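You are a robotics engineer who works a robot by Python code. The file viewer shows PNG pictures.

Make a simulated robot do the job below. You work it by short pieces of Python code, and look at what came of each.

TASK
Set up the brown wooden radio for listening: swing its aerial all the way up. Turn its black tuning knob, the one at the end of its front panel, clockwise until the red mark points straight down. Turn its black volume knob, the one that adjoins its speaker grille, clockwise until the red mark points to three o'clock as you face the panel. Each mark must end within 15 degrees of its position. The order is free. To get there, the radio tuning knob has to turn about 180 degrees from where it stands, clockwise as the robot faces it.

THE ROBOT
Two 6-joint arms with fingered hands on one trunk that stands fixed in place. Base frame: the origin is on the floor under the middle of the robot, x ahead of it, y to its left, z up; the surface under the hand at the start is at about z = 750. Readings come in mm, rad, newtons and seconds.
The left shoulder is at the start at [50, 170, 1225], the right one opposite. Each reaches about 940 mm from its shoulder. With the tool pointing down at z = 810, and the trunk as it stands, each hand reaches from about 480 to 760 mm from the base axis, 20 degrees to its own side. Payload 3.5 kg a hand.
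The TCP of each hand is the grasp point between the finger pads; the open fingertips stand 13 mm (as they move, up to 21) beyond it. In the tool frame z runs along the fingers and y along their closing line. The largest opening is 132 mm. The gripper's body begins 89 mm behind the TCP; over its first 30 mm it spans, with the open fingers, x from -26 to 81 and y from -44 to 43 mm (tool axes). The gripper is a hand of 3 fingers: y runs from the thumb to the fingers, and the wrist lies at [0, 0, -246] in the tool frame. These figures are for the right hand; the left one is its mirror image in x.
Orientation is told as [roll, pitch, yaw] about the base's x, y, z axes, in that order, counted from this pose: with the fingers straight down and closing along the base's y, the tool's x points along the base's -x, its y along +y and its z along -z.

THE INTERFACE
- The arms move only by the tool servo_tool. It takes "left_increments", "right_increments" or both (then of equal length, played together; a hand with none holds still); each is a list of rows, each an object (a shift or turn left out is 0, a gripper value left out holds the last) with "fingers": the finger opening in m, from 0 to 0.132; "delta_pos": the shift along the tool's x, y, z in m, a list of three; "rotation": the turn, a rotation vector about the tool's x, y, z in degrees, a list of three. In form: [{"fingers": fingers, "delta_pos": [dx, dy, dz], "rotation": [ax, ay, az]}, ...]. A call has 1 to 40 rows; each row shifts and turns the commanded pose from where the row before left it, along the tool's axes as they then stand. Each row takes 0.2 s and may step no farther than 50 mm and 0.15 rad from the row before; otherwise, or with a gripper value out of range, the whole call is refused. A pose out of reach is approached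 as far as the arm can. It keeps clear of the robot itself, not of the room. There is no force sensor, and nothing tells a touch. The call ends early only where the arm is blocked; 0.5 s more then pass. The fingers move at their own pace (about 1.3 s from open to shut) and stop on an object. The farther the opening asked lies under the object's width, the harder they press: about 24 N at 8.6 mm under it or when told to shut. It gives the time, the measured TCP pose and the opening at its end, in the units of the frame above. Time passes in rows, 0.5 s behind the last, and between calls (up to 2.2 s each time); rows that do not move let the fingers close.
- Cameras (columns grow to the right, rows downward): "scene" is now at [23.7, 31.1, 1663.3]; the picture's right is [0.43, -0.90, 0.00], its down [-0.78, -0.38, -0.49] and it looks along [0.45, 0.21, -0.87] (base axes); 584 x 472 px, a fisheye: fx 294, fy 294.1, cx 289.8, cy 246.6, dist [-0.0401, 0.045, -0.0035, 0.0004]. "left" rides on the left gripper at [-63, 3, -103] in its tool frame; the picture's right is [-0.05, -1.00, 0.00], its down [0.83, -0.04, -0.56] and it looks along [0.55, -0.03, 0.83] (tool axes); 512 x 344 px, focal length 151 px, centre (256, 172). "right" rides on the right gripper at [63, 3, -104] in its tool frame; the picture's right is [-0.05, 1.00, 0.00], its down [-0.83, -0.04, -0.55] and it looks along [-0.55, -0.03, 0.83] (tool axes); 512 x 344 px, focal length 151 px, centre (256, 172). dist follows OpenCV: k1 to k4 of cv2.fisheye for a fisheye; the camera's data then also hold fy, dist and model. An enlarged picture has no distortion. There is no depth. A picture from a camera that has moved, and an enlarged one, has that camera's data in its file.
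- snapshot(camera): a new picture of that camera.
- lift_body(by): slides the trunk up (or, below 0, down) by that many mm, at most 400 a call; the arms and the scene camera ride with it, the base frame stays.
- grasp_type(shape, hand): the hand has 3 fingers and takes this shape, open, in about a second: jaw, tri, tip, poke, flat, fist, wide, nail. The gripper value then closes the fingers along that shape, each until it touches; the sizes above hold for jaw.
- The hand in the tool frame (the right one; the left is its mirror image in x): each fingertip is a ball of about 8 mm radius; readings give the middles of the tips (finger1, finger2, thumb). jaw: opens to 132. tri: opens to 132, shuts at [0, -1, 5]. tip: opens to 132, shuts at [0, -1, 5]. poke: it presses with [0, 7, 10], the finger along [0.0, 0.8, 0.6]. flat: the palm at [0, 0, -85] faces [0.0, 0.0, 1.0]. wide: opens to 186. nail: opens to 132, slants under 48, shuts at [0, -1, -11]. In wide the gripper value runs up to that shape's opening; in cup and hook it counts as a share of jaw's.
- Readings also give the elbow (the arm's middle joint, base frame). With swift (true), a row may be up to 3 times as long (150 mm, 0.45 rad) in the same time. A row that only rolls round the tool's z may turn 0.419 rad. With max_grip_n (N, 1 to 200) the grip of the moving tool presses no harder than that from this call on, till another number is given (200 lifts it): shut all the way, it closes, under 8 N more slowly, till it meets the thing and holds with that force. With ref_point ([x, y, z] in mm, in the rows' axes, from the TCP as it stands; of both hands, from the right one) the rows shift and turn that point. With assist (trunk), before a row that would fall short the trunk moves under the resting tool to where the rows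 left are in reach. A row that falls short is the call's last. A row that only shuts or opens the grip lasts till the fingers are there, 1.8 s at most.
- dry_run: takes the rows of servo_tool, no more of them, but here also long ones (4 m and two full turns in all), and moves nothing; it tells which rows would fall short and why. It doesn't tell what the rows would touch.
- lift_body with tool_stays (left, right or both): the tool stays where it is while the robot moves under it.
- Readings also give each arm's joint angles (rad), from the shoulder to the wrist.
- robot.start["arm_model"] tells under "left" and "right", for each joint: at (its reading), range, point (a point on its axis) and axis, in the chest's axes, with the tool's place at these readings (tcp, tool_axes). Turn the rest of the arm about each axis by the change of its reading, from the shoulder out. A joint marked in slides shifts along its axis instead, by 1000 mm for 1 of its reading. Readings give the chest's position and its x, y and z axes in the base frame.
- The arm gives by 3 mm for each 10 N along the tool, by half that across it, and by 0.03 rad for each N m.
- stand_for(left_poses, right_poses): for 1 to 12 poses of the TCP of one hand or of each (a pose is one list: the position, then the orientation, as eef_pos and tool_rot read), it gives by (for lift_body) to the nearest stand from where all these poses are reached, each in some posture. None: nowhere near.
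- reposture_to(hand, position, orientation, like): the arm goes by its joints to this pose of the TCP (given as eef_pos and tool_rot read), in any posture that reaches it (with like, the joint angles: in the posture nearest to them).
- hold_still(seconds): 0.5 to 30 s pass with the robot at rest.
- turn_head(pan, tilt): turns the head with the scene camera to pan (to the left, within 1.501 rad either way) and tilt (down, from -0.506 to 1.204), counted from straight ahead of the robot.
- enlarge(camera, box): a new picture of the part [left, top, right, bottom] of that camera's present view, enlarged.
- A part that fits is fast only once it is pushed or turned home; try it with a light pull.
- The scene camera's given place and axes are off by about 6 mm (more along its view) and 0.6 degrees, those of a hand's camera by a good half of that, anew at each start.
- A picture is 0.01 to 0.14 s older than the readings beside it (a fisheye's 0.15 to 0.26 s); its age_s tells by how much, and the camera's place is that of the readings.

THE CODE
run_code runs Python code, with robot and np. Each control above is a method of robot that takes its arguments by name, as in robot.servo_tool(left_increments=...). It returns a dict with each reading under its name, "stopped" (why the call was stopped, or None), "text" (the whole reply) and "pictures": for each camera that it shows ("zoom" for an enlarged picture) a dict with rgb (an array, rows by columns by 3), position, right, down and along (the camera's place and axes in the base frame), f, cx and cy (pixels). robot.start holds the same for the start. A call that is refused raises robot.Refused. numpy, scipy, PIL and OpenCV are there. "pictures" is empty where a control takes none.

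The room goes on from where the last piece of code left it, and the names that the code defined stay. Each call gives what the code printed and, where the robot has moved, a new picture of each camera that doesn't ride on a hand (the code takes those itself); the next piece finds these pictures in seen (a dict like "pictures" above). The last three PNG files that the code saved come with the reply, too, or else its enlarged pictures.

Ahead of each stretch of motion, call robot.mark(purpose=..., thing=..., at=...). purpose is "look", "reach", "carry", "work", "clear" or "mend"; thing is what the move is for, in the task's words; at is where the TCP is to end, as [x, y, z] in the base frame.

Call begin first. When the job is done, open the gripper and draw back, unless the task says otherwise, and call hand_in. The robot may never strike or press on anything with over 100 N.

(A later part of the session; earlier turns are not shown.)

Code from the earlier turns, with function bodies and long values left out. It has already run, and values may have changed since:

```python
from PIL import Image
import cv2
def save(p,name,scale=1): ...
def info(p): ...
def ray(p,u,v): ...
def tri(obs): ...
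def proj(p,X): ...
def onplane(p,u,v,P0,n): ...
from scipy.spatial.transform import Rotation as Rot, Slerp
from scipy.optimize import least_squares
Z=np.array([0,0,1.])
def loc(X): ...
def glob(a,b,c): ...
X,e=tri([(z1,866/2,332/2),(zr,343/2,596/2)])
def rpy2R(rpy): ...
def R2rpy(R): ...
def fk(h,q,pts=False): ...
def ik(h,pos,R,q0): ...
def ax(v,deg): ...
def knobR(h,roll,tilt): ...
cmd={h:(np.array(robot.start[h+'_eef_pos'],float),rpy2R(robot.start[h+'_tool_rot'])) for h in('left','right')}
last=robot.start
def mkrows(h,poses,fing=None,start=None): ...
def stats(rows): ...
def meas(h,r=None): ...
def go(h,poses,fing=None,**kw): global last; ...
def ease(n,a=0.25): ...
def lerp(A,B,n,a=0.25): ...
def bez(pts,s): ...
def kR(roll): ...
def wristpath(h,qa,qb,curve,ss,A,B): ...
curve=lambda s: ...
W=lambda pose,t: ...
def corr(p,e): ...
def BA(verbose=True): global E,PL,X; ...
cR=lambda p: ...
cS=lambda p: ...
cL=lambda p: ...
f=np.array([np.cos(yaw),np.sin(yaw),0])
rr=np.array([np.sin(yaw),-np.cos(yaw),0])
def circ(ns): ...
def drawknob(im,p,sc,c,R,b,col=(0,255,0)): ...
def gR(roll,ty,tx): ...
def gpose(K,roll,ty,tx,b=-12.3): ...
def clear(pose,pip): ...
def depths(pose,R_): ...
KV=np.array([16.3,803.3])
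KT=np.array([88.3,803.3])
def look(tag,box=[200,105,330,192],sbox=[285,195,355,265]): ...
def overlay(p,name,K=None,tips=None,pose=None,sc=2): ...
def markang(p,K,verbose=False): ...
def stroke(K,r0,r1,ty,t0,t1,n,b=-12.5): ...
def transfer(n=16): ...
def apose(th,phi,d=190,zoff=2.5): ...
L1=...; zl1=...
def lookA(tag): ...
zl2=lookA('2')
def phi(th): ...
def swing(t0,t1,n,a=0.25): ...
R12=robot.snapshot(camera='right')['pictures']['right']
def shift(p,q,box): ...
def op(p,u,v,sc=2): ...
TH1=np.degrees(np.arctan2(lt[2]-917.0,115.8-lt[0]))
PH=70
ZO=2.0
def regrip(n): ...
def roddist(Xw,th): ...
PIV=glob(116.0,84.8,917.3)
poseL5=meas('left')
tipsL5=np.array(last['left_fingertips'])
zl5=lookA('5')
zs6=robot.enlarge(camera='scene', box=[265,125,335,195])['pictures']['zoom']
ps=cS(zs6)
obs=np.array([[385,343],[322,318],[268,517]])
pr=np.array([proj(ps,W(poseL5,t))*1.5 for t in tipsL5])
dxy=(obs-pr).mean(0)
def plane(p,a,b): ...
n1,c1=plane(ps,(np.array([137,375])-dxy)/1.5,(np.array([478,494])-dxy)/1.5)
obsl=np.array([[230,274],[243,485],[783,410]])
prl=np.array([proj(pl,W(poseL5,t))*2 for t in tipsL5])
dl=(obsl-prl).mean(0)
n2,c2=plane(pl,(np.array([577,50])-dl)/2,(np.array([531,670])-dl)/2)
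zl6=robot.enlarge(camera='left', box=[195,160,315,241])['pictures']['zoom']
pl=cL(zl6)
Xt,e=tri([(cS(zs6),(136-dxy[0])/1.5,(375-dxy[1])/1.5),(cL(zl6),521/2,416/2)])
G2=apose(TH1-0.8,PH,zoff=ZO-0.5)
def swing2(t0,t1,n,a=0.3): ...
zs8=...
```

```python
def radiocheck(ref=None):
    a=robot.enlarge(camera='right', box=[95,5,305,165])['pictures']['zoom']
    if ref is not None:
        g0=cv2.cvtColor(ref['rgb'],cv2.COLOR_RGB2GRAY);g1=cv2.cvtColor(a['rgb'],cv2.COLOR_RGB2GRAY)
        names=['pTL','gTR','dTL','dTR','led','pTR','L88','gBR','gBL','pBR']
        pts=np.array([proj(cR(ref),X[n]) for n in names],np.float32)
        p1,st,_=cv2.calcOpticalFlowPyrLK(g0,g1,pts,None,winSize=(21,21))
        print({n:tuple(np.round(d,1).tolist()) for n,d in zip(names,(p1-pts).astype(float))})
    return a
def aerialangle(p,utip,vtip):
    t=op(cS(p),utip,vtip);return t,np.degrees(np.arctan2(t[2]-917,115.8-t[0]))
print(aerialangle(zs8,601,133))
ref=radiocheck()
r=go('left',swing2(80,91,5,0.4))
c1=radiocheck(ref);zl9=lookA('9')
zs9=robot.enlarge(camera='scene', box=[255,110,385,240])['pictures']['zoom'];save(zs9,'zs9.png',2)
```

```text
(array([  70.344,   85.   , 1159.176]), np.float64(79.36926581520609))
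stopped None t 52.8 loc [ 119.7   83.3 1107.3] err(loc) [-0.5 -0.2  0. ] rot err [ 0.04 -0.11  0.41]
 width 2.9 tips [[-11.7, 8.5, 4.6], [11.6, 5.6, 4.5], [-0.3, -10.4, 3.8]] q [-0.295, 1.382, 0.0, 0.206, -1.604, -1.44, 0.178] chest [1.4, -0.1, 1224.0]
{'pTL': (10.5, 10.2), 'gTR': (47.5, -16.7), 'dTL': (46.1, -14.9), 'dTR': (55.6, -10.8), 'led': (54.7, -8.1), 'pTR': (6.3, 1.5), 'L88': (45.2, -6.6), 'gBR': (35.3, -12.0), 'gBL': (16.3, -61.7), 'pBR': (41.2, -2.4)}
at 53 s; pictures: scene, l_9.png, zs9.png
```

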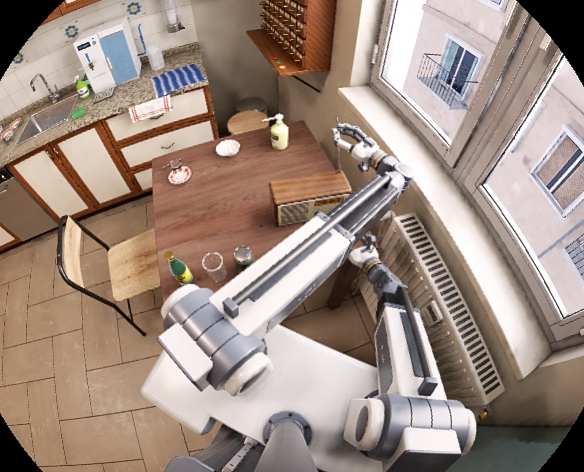

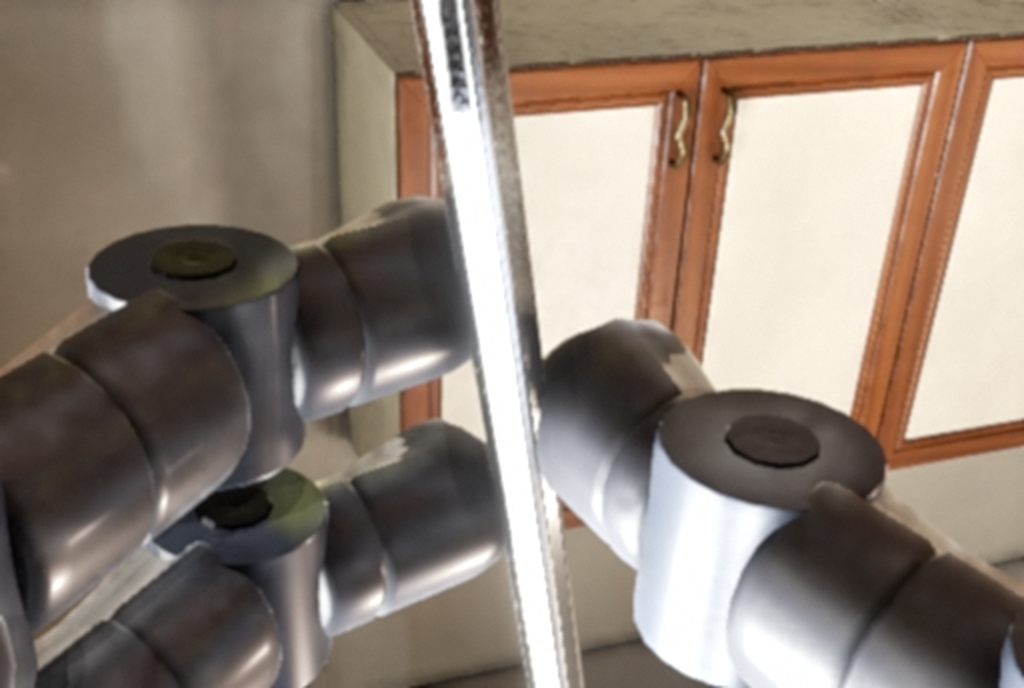

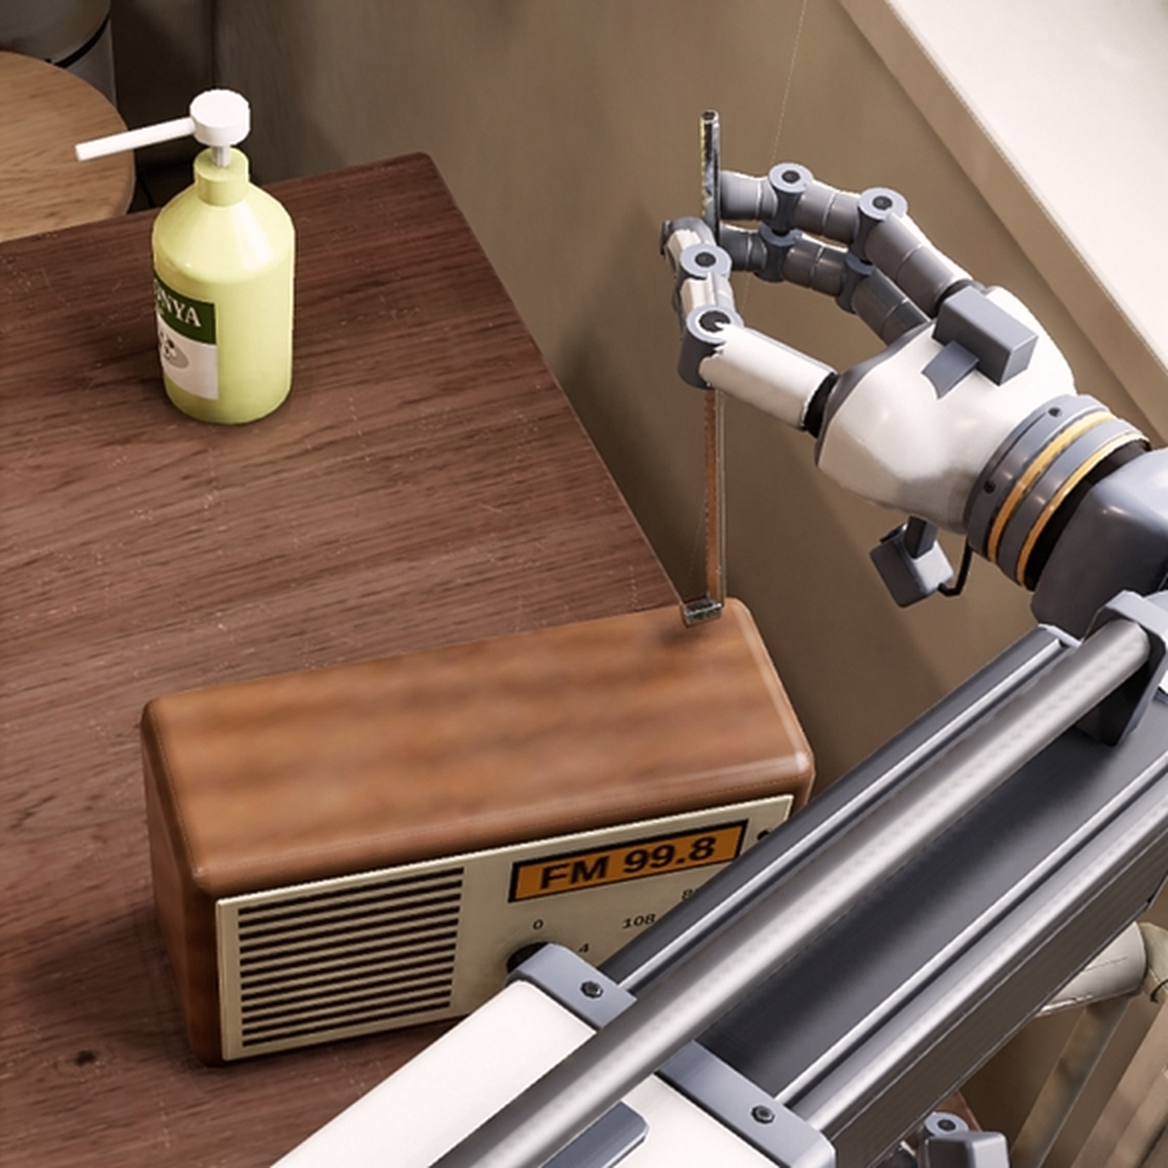

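```python
save(c1,'c1.png',2);save(ref,'ref.png',2)
R15=robot.snapshot(camera='right')['pictures']['right'];save(R15,'R15.png',2)
print(info(c1))
```

```text
{'position': array([525. ,  15.3, 940.2]), 'right': array([ 0.678, -0.7  , -0.223]), 'down': array([-0.662, -0.45 , -0.6  ]), 'along': array([ 0.32 ,  0.554, -0.768]), 'f': 324.9, 'cx': 376.4, 'cy': 359.0, 'age_s': 0.037}
at 53 s; pictures: c1.png, ref.png, R15.png
```

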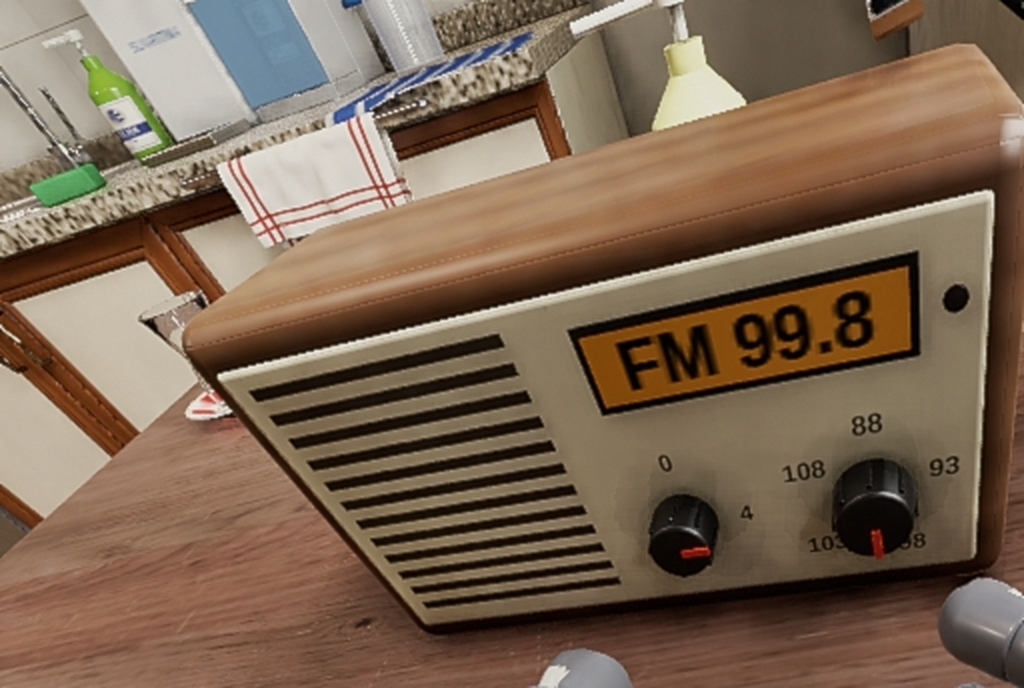

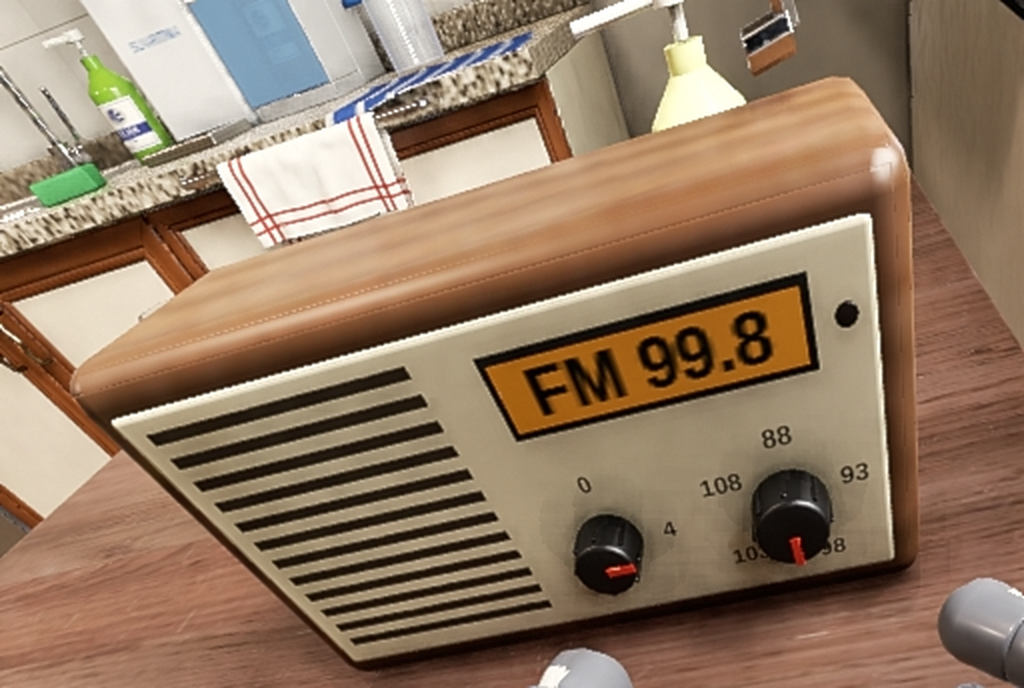

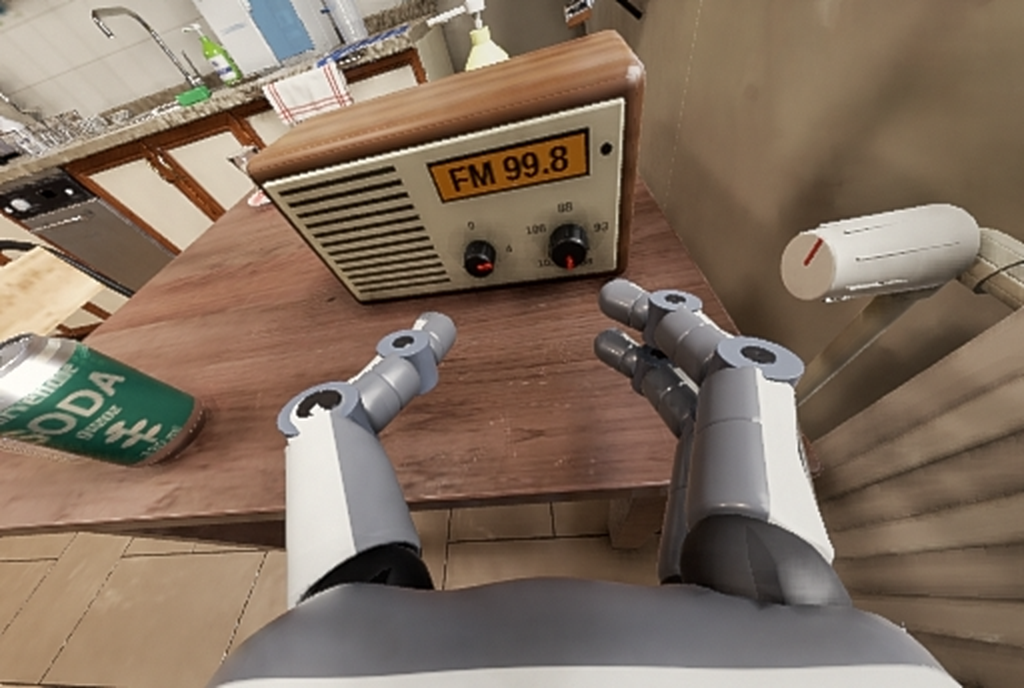

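```python
CEN=glob(0,52,826)
def fitpose(obs):
    def T(x,Xw): return CEN+np.column_stack([rr,f,Z])@x[:3]+Rot.from_rotvec(np.column_stack([rr,f,Z])@x[3:]).as_matrix()@(Xw-CEN)
    def res(x): return np.concatenate([proj(p,T(x,X[n]))*2-[u,v] for p,d in obs for n,(u,v) in d.items()])
    s=least_squares(res,np.zeros(6),x_scale=[1,1,1,.01,.01,.01]);print('shift r,f,z',s.x[:3].round(1),'rot about r,f,z',np.degrees(s.x[3:]).round(2),'rms',np.sqrt(np.mean(s.fun**2)).round(1))
    return lambda Xw:T(s.x,Xw)
dref={'pTL':(111,420),'pTR':(870,214),'pBR':(894,559),'dTL':(473,360),'dTR':(807,271),'dBL':(517,441),'dBR':(818,368),'led':(847,314),'L0':(585,485),'L4':(670,529),'L88':(776,436),'L93':(855,474),'L108':(721,486),'gBR':(549,604),'gTR':(408,373),'gBL':(354,641)}
dnow={'pTL':(218,376),'pTR':(992,191),'pBR':(976,557),'dTL':(568,330),'dTR':(919,251),'dBL':(603,416),'dBR':(920,355),'led':(956,298),'L0':(665,463),'L4':(746,514),'L88':(866,424),'L93':(944,466),'L108':(803,471),'gBR':(619,580),'gTR':(502,341),'gBL':(426,605)}
sref={'pTL':(155,952),'pBL':(168,1108),'pTR':(720,798),'dTL':(446,888),'dBL':(447,929)}
snow={'pTL':(216,902),'pBL':(223,1059),'pTR':(794,796),'dTL':(512,862),'dBL':(509,902),'dTR':(746,820),'L0':(538,925)}
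T0=fitpose([(cR(ref),dref),(cS(zs8),sref)]);T1=fitpose([(cR(c1),dnow),(cS(zs9),snow)])
for nm,c in{'FL':(-138,2,754),'FR':(138,2,754),'BL':(-138,100,754),'BR':(138,100,754),'piv':(115.8,85,917),'bottom':(0,52,754)}.items(): print(nm,loc(T0(glob(*c))).round(1),loc(T1(glob(*c))).round(1))
pv=T1(glob(115.8,85,917));up=T1(glob(115.8,85,1917))-pv;lf=T1(glob(-884.2,85,917))-pv
g=W(meas('left'),[0,-1,2.5])-pv;print('aerial angle rel. radio',np.degrees(np.arctan2(g@up,g@lf)))
```

```text
shift r,f,z [ 1.   2.  -0.7] rot about r,f,z [-0.23 -0.17  0.1 ] rms 1.5
shift r,f,z [37.5  6.1 -0.7] rot about r,f,z [ 0.06 -0.29 -5.82] rms 1.5
FL [-136.7    3.5  753.1] [-104.5   22.4  752.6]
FR [139.3   4.  753.9] [170.1  -5.6 754. ]
BL [-136.9  101.5  752.7] [-94.5 119.9 752.7]
BR [139.1 102.  753.5] [180.   91.9 754.1]
piv [116.4  87.6 916.5] [155.6  79.1 917. ]
bottom [  1.2  53.8 753.3] [ 37.9  58.1 753.3]
aerial angle rel. radio 78.95425324323125
at 53 s; pictures: none, as the robot has not moved
```

```python
def relangle(p,T,tip,elb,sc=2):
    pv=T(glob(115.8,85,917));up=(T(glob(115.8,85,1917))-pv)/1000;lf=(T(glob(-884.2,85,917))-pv)/1000;n=np.cross(up,lf)
    a=onplane(cS(p),tip[0]/sc,tip[1]/sc,pv,n);b=onplane(cS(p),elb[0]/sc,elb[1]/sc,pv,n);g=a-b
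    return round(np.degrees(np.arctan2(g@up,g@lf)),1),round(np.linalg.norm(g),1)
print(relangle(zs8,T0,(601,133),(626,613)),relangle(zs9,T1,(709,116),(716,607)))
A=cmd['left'];B=(A[0]-130*f+10*rr+15*Z,A[1])
poses=[(bez([A[0],A[0]-50*A[1][:,2],B[0]],s),A[1]) for s in ease(9,0.3)]
print(ik('left',*B,last['left_joint angles']))
robot.mark(purpose='clear',thing='aerial',at=B[0].round(0).tolist())
r=go('left',[A]+poses,[44]+[None]*3+[70]*6)
c2=radiocheck(c1);save(c2,'c2.png',2)
zs10=robot.enlarge(camera='scene', box=[255,110,385,240])['pictures']['zoom'];save(zs10,'zs10.png',2)
L10=robot.snapshot(camera='left')['pictures']['left'];save(L10,'L10.png',2)
```

```text
(np.float64(80.4), np.float64(242.9)) (np.float64(80.2), np.float64(245.7))
[-0.504  1.391  0.     0.163 -1.564 -1.639  0.163]
stopped None t 57.1 loc [ 130.7  -46.6 1121.6] err(loc) [ 0.5 -0.2 -0.7] rot err [ 0.02 -0.08  0.41]
 width 69.5 tips [[-11.9, 42.1, 5.8], [11.5, 43.0, 4.5], [0.2, -43.7, 4.5]] q [-0.504, 1.393, 0.0, 0.162, -1.566, -1.644, 0.162] chest [0.9, -0.7, 1223.9]
{'pTL': (0.2, 0.0), 'gTR': (11.8, -3.0), 'dTL': (4.1, -1.0), 'dTR': (4.6, 1.1), 'led': (6.2, 1.1), 'pTR': (-134.7, 32.9), 'L88': (-91.3, 18.7), 'gBR': (0.5, -0.9), 'gBL': (20.2, -10.7), 'pBR': (4.6, 2.1)}
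at 57 s; pictures: scene, c2.png, zs10.png, L10.png
```

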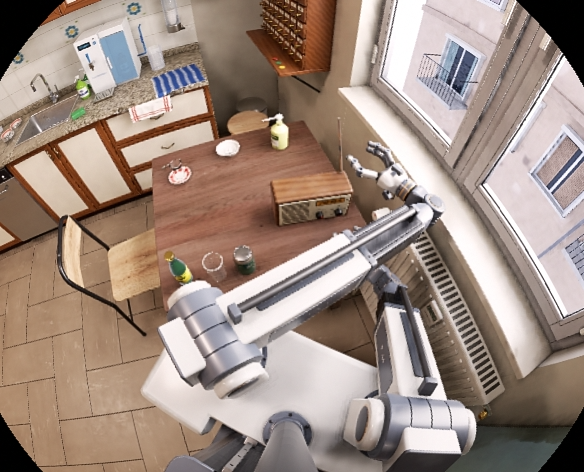

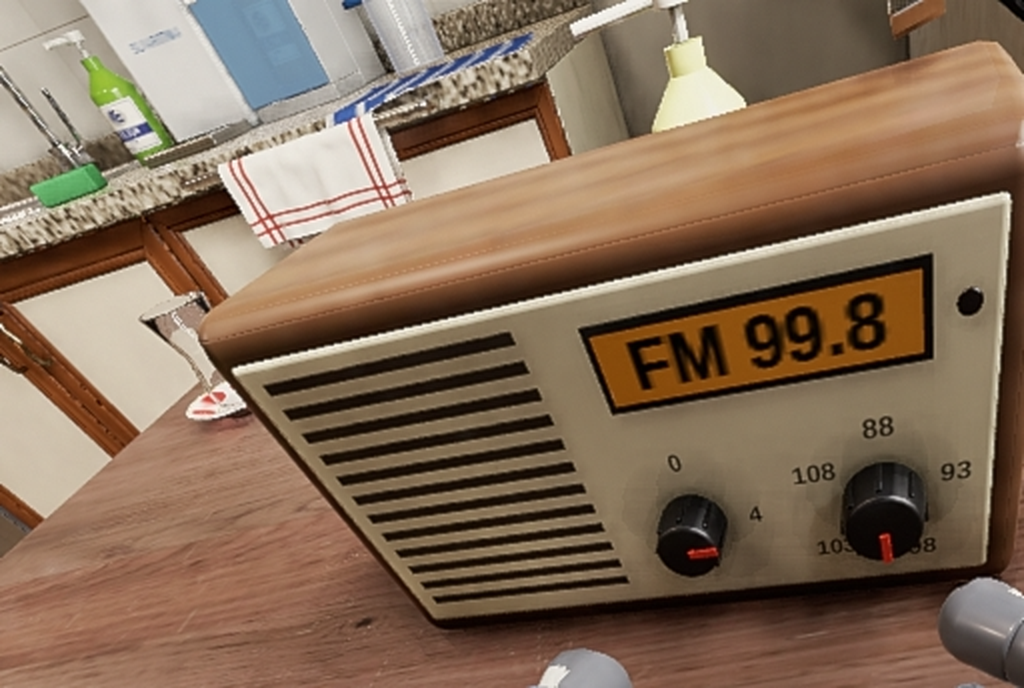

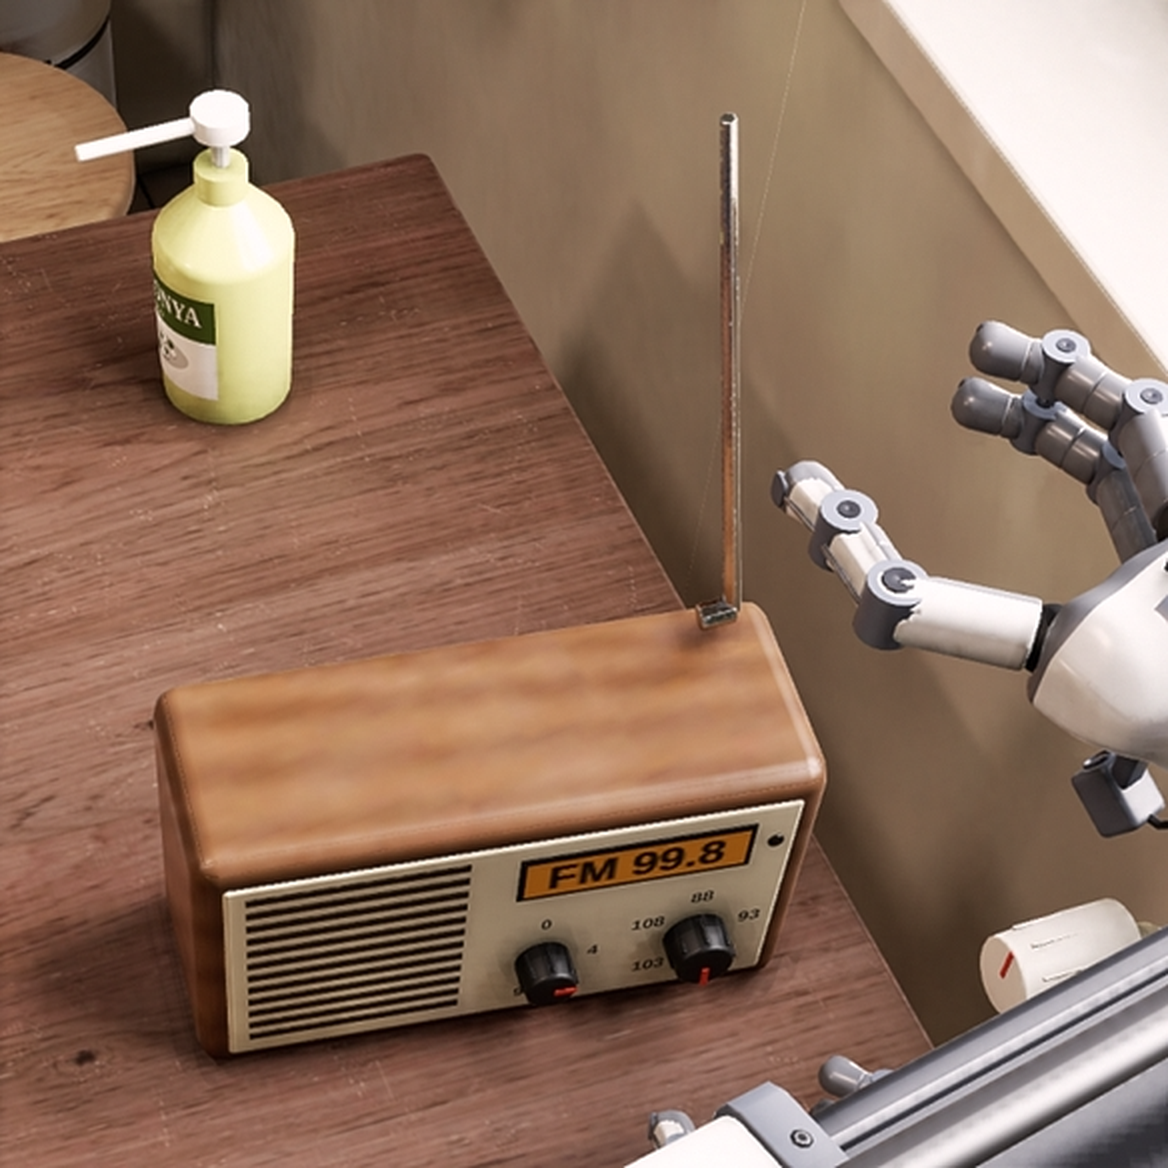

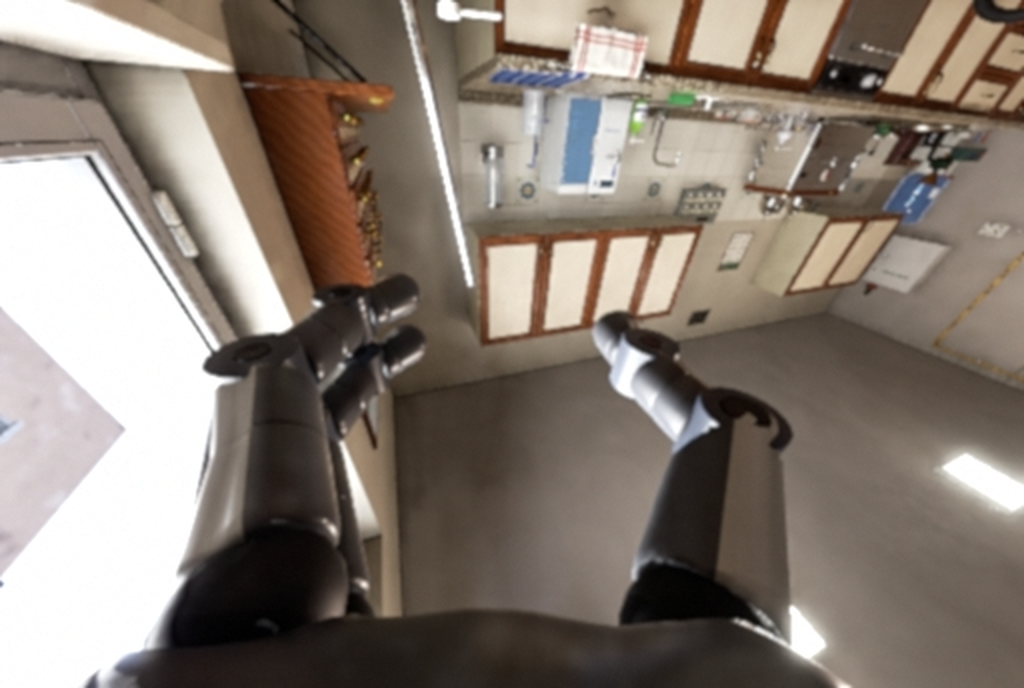

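```python
d2={'pTL':(233,370),'pTR':(1009,193),'pBR':(986,563),'dTL':(578,329),'dTR':(933,253),'dBL':(612,415),'dBR':(933,358),'led':(970,301),'L0':(674,463),'L4':(755,515),'L88':(877,427),'L93':(956,471),'L108':(813,474),'gBR':(627,579),'gTR':(513,339),'gBL':(435,601)}
s2={'pTL':(225,894),'pBL':(231,1052),'pTR':(804,800),'dTL':(520,861),'dBL':(517,901),'dTR':(757,823),'L0':(546,924),'L88':(702,897),'led':(775,840),'pBR':(757,965)}
T2=fitpose([(cR(c2),d2),(cS(zs10),s2)])
for nm,c in{'FL':(-138,2,754),'FR':(138,2,754),'BL':(-138,100,754),'BR':(138,100,754),'bottom':(0,52,754)}.items():
    p=T2(glob(*c));print(nm,loc(p).round(1),'moved',np.linalg.norm(p-glob(*c)).round(1))
print(relangle(zs10,T2,(729,119),(732,609)))
```

```text
shift r,f,z [41.4  4.3 -1.3] rot about r,f,z [-0.25 -0.21 -7.3 ] rms 1.3
FL [-101.6   23.9  752.4] moved 42.5
FR [172.1 -11.2 753.5] moved 36.6
BL [-89.2 121.1 752. ] moved 53.2
BR [184.6  86.  753.1] moved 48.6
bottom [ 41.6  56.  752.7] moved 41.8
(np.float64(80.3), np.float64(243.2))
at 57 s; pictures: none, as the robot has not moved
```

```python
print('back edge',loc(onplane(cL(zl1),394/2,200/2,[0,0,891],Z)),loc(onplane(cL(zl2),351/2,200/2,[0,0,891],Z)),'front edge',loc(onplane(cL(L1),690/2,230/2,[0,0,891],Z)))
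yaw2=-7.3;sh=41.4*rr+4.3*f
Tflat=lambda Xw: CEN+sh+ax(Z,yaw2)@(Xw-CEN)
Rdown=np.column_stack([-rr,f,-Z])
HOME=(glob(-45,52,878),Rdown);GR=(Tflat(HOME[0]),ax(Z,yaw2)@Rdown);print(loc(GR[0]))
a0=Tflat(glob(115.8,85,917));a1=Tflat(glob(115.8-247*np.cos(1.4),85,917+247*np.sin(1.4)))
def segd(Xw): d=a1-a0;return np.linalg.norm(Xw-a0-d*np.clip((Xw-a0)@d/(d@d),0,1))
HP=[([x,y,5],9) for x,y in((12,74),(-12,74),(0,-75))]+[([x,y,-48],12) for x,y in((12,60),(-12,60),(0,-60))]+[([0,0,-120],52),([0,0,-180],45),([0,0,-246],60),([-70,3,-105],25),([-75,3,-135],15),([40,0,-140],25)]
A=cmd['left'];sl=Slerp([0,1],Rot.from_matrix([A[1],GR[1]]))
PRE=(GR[0]+50*Z,GR[1])
poses=[(bez([A[0],glob(20,-50,1090),PRE[0]+np.array([0,0,70]),PRE[0]],s),sl(float(min(1,s*1.08))).as_matrix()) for s in ease(18,0.2)]
q=np.array(last['left_joint angles'])
for ps in poses+[GR,HOME]:
    q=ik('left',*ps,q);print(loc(ps[0]).round(0),'aerial gap',round(min(segd(W(ps,t))-rad for t,rad in HP)),'lowest',round(min(W(ps,t)[2]-rad for t,rad in HP)),q)
print(stats(mkrows('left',poses)),robot.dry_run(left_increments=mkrows('left',poses+[GR,HOME]))['text'])
```

```text
back edge [-71.72  109.891 891.   ] [-65.506 110.128 891.   ] front edge [-45.243  -3.94  891.   ]
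[ -3.235  62.018 878.   ]
[ 124.  -47. 1120.] aerial gap 104 lowest 1028 [-0.501  1.4    0.     0.16  -1.534 -1.648  0.174]
[ 113.  -46. 1116.] aerial gap 96 lowest 1030 [-0.492  1.416  0.     0.156 -1.476 -1.663  0.197]
[  97.  -44. 1109.] aerial gap 82 lowest 1033 [-0.472  1.44   0.     0.15  -1.388 -1.679  0.231]
[  80.  -39. 1100.] aerial gap 66 lowest 1037 [-0.442  1.467  0.     0.145 -1.284 -1.688  0.271]
[  65.  -32. 1090.] aerial gap 54 lowest 1040 [-0.403  1.492  0.     0.141 -1.179 -1.689  0.308]
[  52.  -24. 1078.] aerial gap 48 lowest 1042 [-0.358  1.515  0.     0.139 -1.074 -1.682  0.341]
[  40.  -14. 1066.] aerial gap 47 lowest 1038 [-0.307  1.534  0.     0.139 -0.966 -1.67   0.37 ]
[  30.   -4. 1053.] aerial gap 51 lowest 1024 [-0.251  1.55   0.     0.14  -0.858 -1.654  0.394]
[  22.    6. 1039.] aerial gap 58 lowest 1010 [-0.192  1.561  0.     0.143 -0.748 -1.634  0.414]
[  15.   17. 1025.] aerial gap 58 lowest 996 [-0.131  1.568  0.     0.147 -0.636 -1.614  0.429]
[  10.   28. 1011.] aerial gap 63 lowest 983 [-0.069  1.569  0.     0.152 -0.523 -1.593  0.44 ]
[  5.  37. 996.] aerial gap 63 lowest 970 [-0.007  1.566  0.     0.158 -0.409 -1.573  0.449]
[  2.  46. 981.] aerial gap 56 lowest 958 [ 0.053  1.557  0.     0.164 -0.294 -1.555  0.455]
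[ -1.  53. 966.] aerial gap 48 lowest 946 [ 0.111  1.544  0.     0.171 -0.179 -1.537  0.459]
[ -2.  58. 952.] aerial gap 46 lowest 935 [ 0.166  1.525  0.     0.177 -0.064 -1.522  0.463]
[ -3.  61. 940.] aerial gap 49 lowest 926 [ 0.196  1.507  0.     0.181 -0.    -1.507  0.463]
[ -3.  62. 932.] aerial gap 50 lowest 918 [ 0.197  1.494  0.     0.182 -0.    -1.494  0.462]
[ -3.  62. 928.] aerial gap 51 lowest 914 [ 0.197  1.487  0.     0.182 -0.    -1.487  0.462]
[ -3.  62. 878.] aerial gap 59 lowest 864 [ 0.197  1.405  0.     0.188 -0.    -1.405  0.462]
[-45.  52. 878.] aerial gap 99 lowest 864 [ 0.248  1.396  0.     0.158 -0.    -1.396  0.538]
(18, np.float64(19.9), np.float64(0.13)) every row is in reach
left fingertips at the last pose, as now bent (base frame): [[642.0, 333.0, 874.0], [625.0, 350.0, 874.0], [572.0, 280.0, 875.0]]
at 57 s; pictures: scene
```

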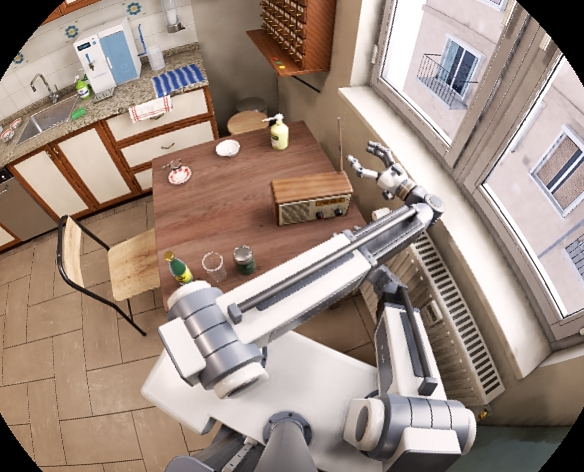

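```python
HOME=(glob(-50,55,882),Rdown);GR=(Tflat(HOME[0]),ax(Z,yaw2)@Rdown);PRE=(GR[0]+42*Z,GR[1])
A=cmd['left'];sl=Slerp([0,1],Rot.from_matrix([A[1],GR[1]]))
poses=[(bez([A[0],glob(10,-50,1090),PRE[0]+np.array([0,0,70]),PRE[0]],s),sl(float(min(1,s*1.08))).as_matrix()) for s in ease(18,0.2)]
robot.mark(purpose='mend',thing='radio',at=GR[0].round(0).tolist())
r=go('left',poses,[70+62*min(1,max(0,i-5)/8) for i in range(len(poses))])
L11=robot.snapshot(camera='left')['pictures']['left']
p=cL(L11);im=cv2.resize(p['rgb'],None,fx=2,fy=2,interpolation=cv2.INTER_CUBIC)
for b in(0,110):
    for a in range(-130,60,10):
        u=proj(p,Tflat(glob(a,b,891)))*2;cv2.circle(im,(int(u[0]),int(u[1])),2,(0,255,0),-1)
for t in last['left_fingertips']:
    u=proj(p,W(GR,t))*2;cv2.circle(im,(int(u[0]),int(u[1])),15,(255,0,0),1)
Image.fromarray(im).save('L11.png')
```

```text
stopped None t 61.7 loc [ -8.4  64.8 925.2] err(loc) [-0.6 -0.8  1.2] rot err [ 0.35 -0.17  0.06]
 width 130.7 tips [[-12.0, 74.5, 5.7], [11.8, 73.9, 5.6], [-1.1, -74.6, 3.7]] q [0.206, 1.485, 0.0, 0.18, -0.005, -1.48, 0.456] chest [1.0, -0.2, 1223.9]
at 62 s; pictures: scene, L11.png
```

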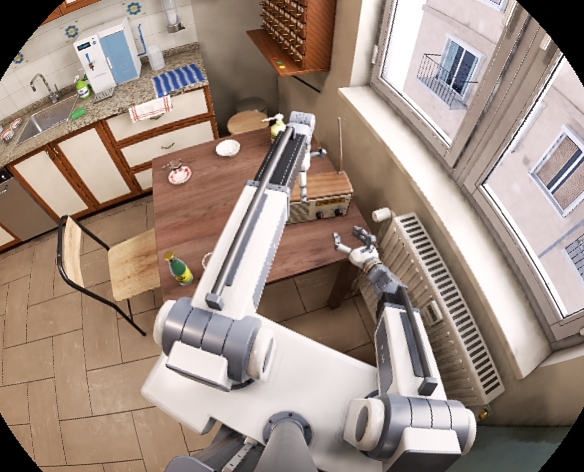

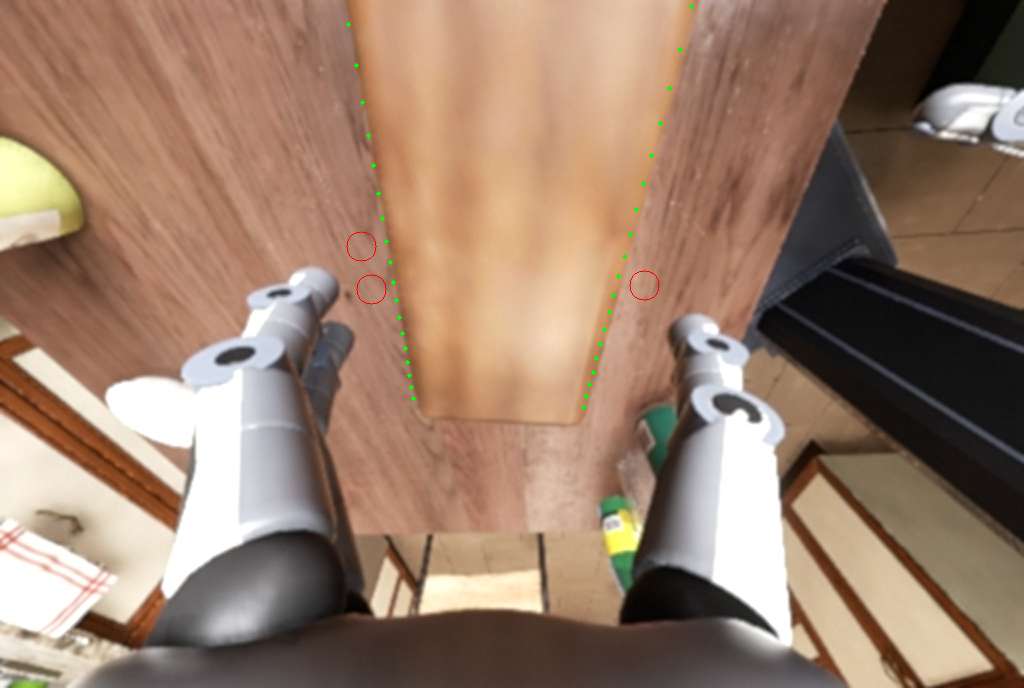

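```python
poses=lerp(cmd['left'],GR,5,0.4)
r=go('left',poses+[GR],[None]*5+[0],max_grip_n=18)
if r['stopped'] is None and 98<r['left_width']<118:
    robot.mark(purpose='mend',thing='radio',at=HOME[0].round(0).tolist())
    r=go('left',lerp(GR,HOME,8,0.35))
c3=robot.enlarge(camera='right', box=[95,5,305,165])['pictures']['zoom'];save(c3,'c3.png',2)
zs11=robot.enlarge(camera='scene', box=[255,110,385,240])['pictures']['zoom'];save(zs11,'zs11.png',2)
```

```text
stopped None t 64.9 loc [ -8.   67.2 882.7] err(loc) [-0.2  1.6  0.7] rot err [ 0.33 -0.33 -0.  ]
 width 105.9 tips [[-11.9, 59.2, 5.9], [12.6, 59.7, 5.1], [-0.6, -60.9, 5.0]] q [0.208, 1.414, 0.0, 0.187, -0.007, -1.407, 0.454] chest [1.0, -0.1, 1223.9]
stopped None t 66.8 loc [-46.5  55.6 882.3] err(loc) [3.5 0.6 0.3] rot err [ 0.16 -0.24 -0.54]
 width 105.3 tips [[-11.7, 60.3, 5.1], [11.9, 60.7, 4.5], [-0.6, -60.9, 5.0]] q [0.255, 1.407, 0.0, 0.157, -0.002, -1.4, 0.52] chest [1.3, -0.4, 1223.9]
at 67 s; pictures: scene, c3.png, zs11.png
```

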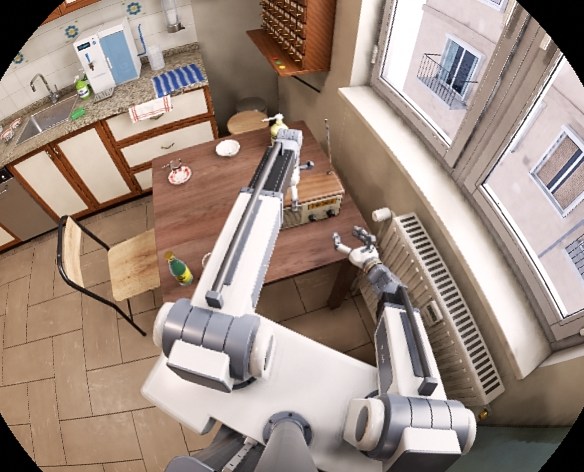

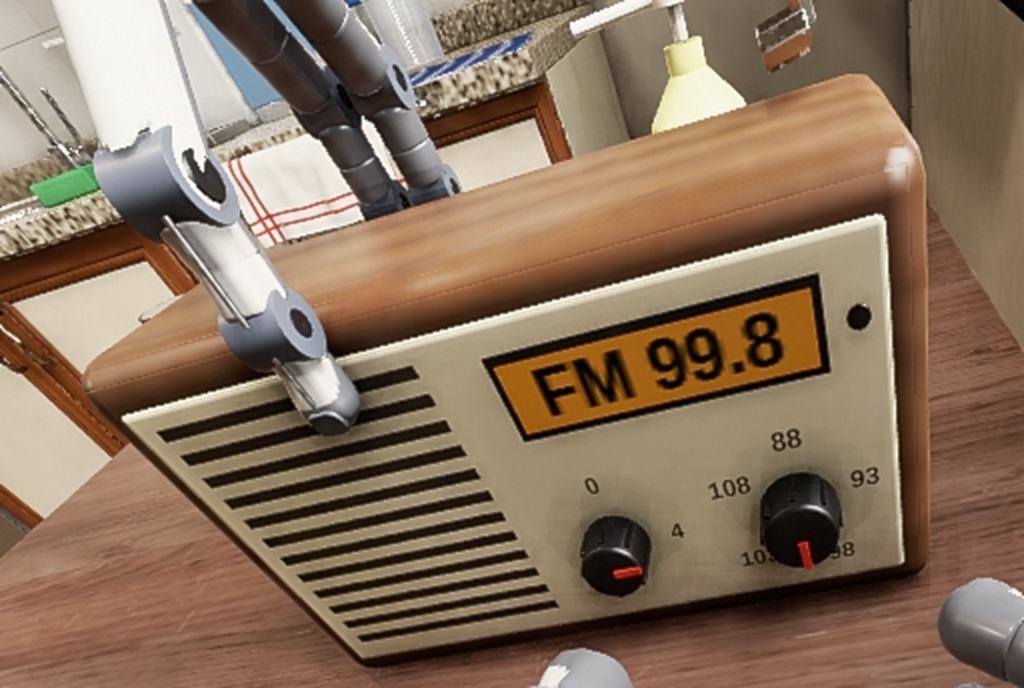

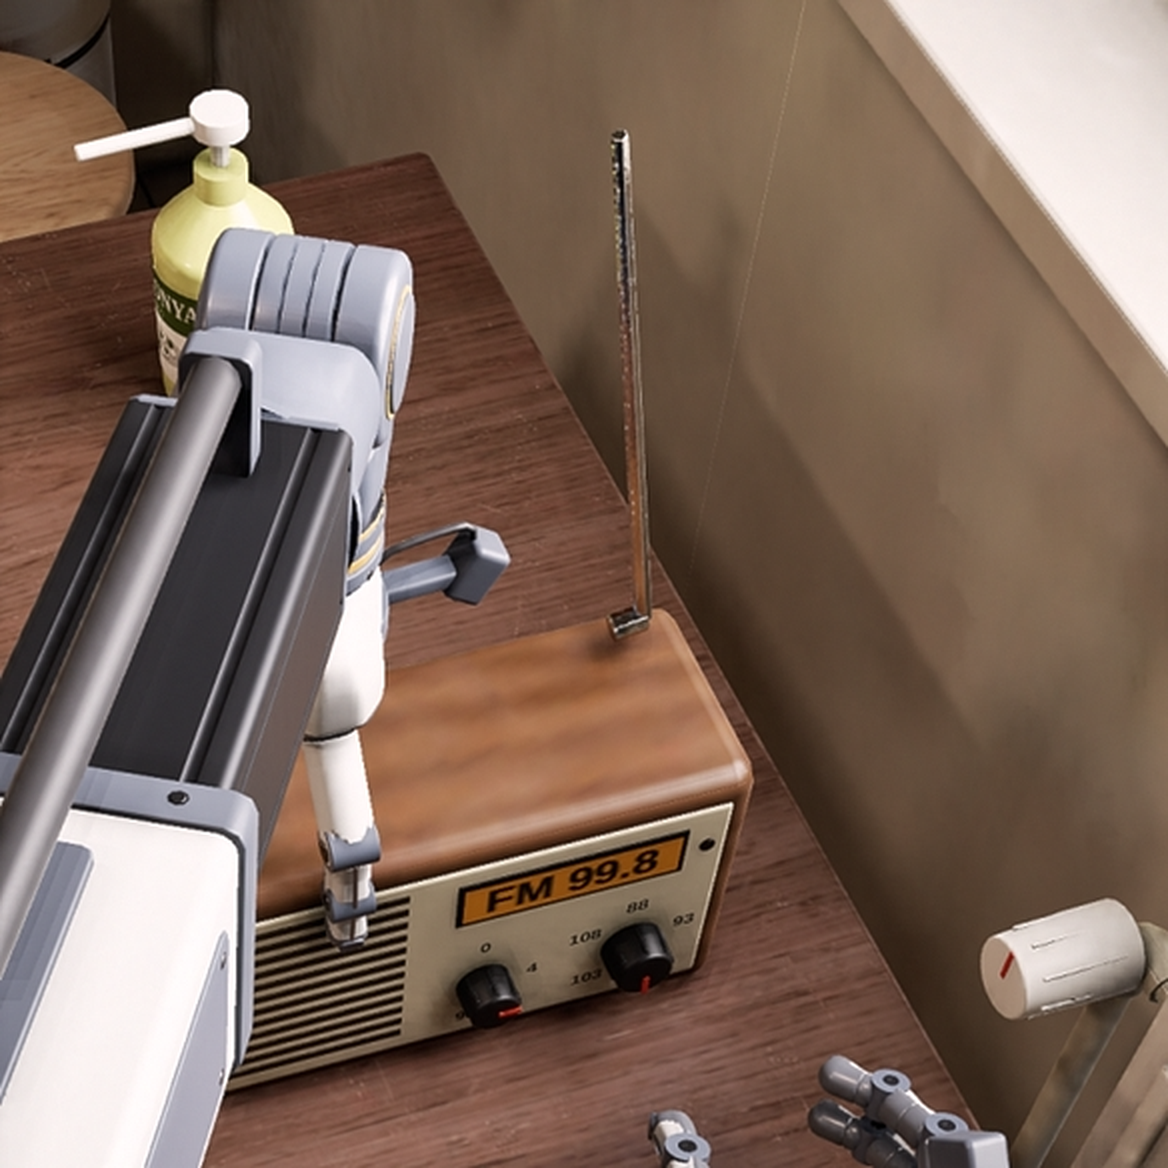

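```python
A=cmd['left'];B=(glob(-170,25,1060),A[1])
poses=[(bez([A[0],A[0]+110*Z,B[0]],s),A[1]) for s in ease(10,0.3)]
print(stats(mkrows('left',poses)),ik('left',*B,last['left_joint angles']))
robot.mark(purpose='clear',thing='radio',at=B[0].round(0).tolist())
r=go('left',[A]+poses,[132]+[None]*len(poses))
c4=robot.enlarge(camera='right', box=[95,5,305,165])['pictures']['zoom'];save(c4,'c4.png',2)
zs12=robot.enlarge(camera='scene', box=[255,110,385,240])['pictures']['zoom'];save(zs12,'zs12.png',2)
```

```text
(10, np.float64(30.6), np.float64(0.0)) [ 0.44   1.736  0.     0.078 -0.    -1.736  0.347]
stopped None t 70.4 loc [-168.7   26.7 1059.8] err(loc) [ 1.3  1.7 -0.2] rot err [-0.04 -0.2  -0.31]
 width 132.1 tips [[-12.3, 74.6, 5.3], [11.6, 74.6, 4.4], [-0.6, -75.3, 3.8]] q [0.44, 1.737, 0.0, 0.079, 0.0, -1.735, 0.344] chest [0.7, 0.0, 1223.9]
at 70 s; pictures: scene, c4.png, zs12.png
```

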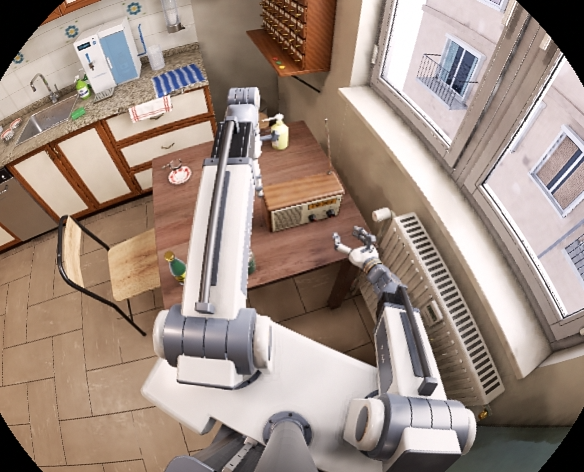

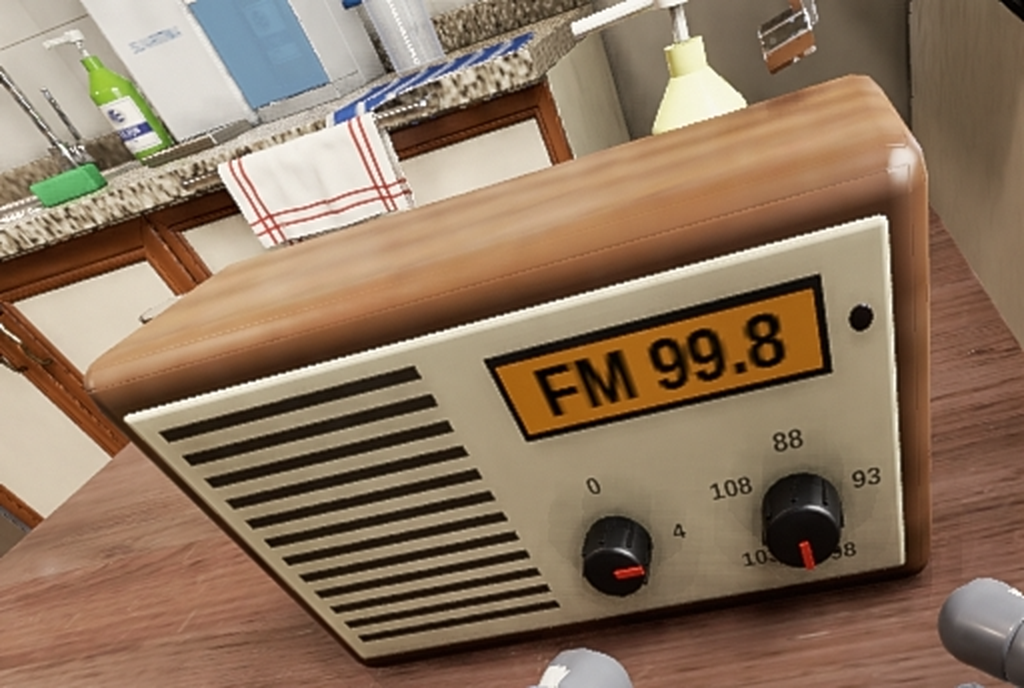

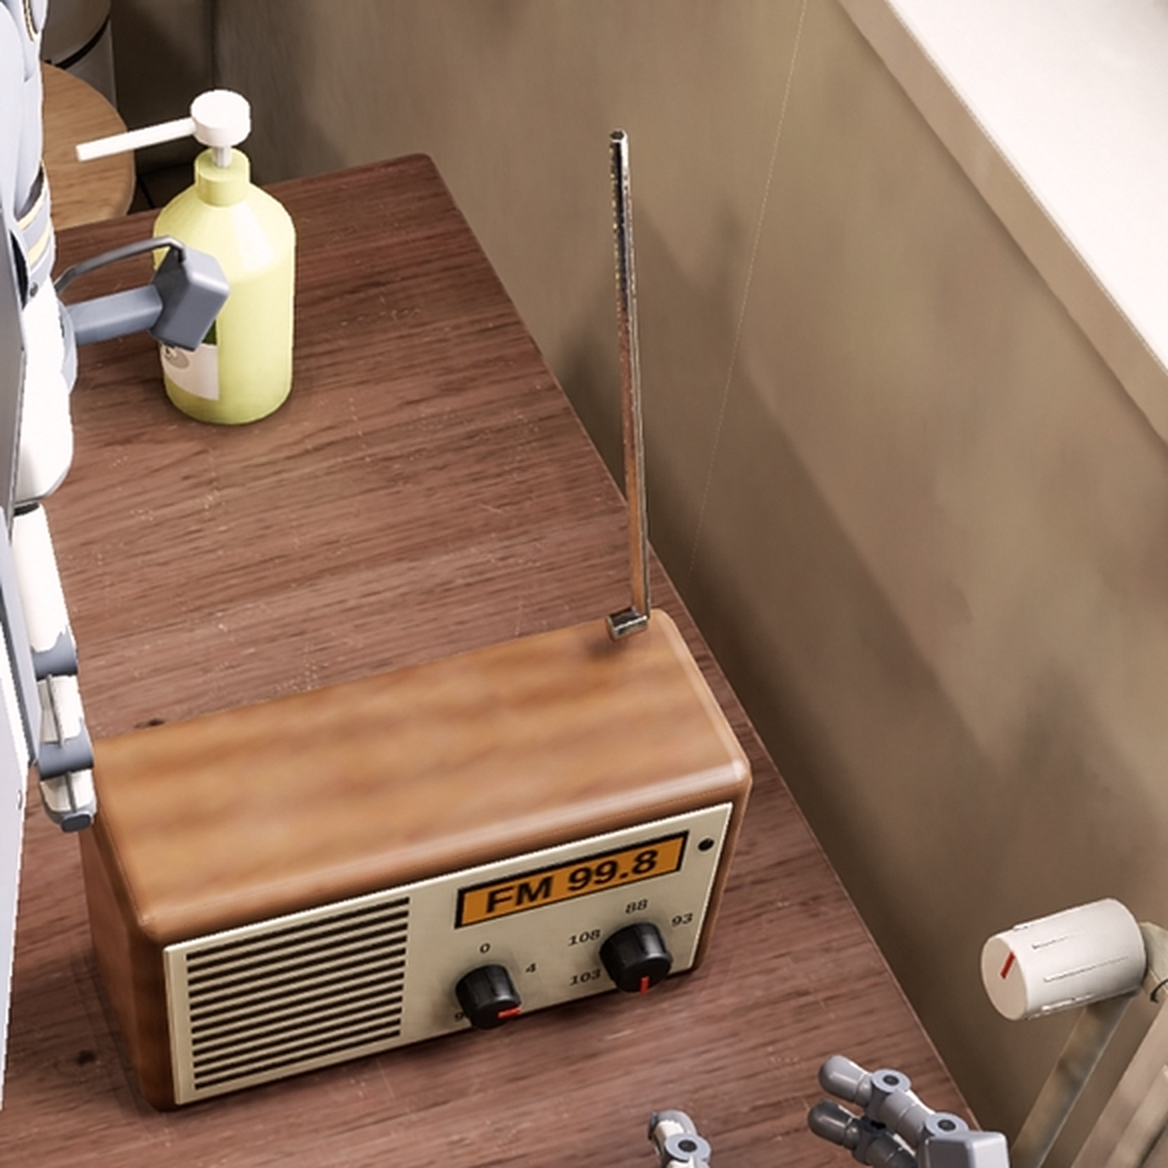

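```python
d4={'pTL':(124,417),'pTR':(886,215),'pBR':(904,564),'dTL':(484,360),'dTR':(821,274),'dBL':(527,442),'dBR':(831,372),'led':(861,317),'L0':(594,486),'L4':(679,531),'L88':(788,440),'L93':(867,478),'L108':(731,488),'gBR':(557,605),'gTR':(418,372),'gBL':(361,637)}
s4={'pTL':(164,946),'pBL':(176,1103),'pTR':(733,802),'dTL':(456,888),'dBL':(457,928),'L0':(485,948),'L88':(637,906),'led':(707,844)}
T4=fitpose([(cR(c4),d4),(cS(zs12),s4)])
print('aerial',relangle(zs12,T4,(618,136),(641,616)))
for K in(KV,KT):
    c=loc(T4(glob(K[0],-20,K[1])));print(markang(cR(c4),c[[0,2]]))
```

```text
shift r,f,z [ 4.6 -0.3 -1.1] rot about r,f,z [-0.28 -0.13 -1.16] rms 1.5
aerial (np.float64(80.3), np.float64(242.0))
{'n': 52, 'centroid': array([ 6.2, -0.6]), 'ang_c': np.float64(95.7), 'ang_axis': np.float64(91.0), 'size': array([ 3.4, 10.9])}
{'n': 57, 'centroid': array([ 0.4, -8.7]), 'ang_c': np.float64(177.4), 'ang_axis': np.float64(177.5), 'size': array([ 3.1, 12.3])}
at 70 s; pictures: none, as the robot has not moved
```

Request:
hand_in()

```text
Handed in.
```

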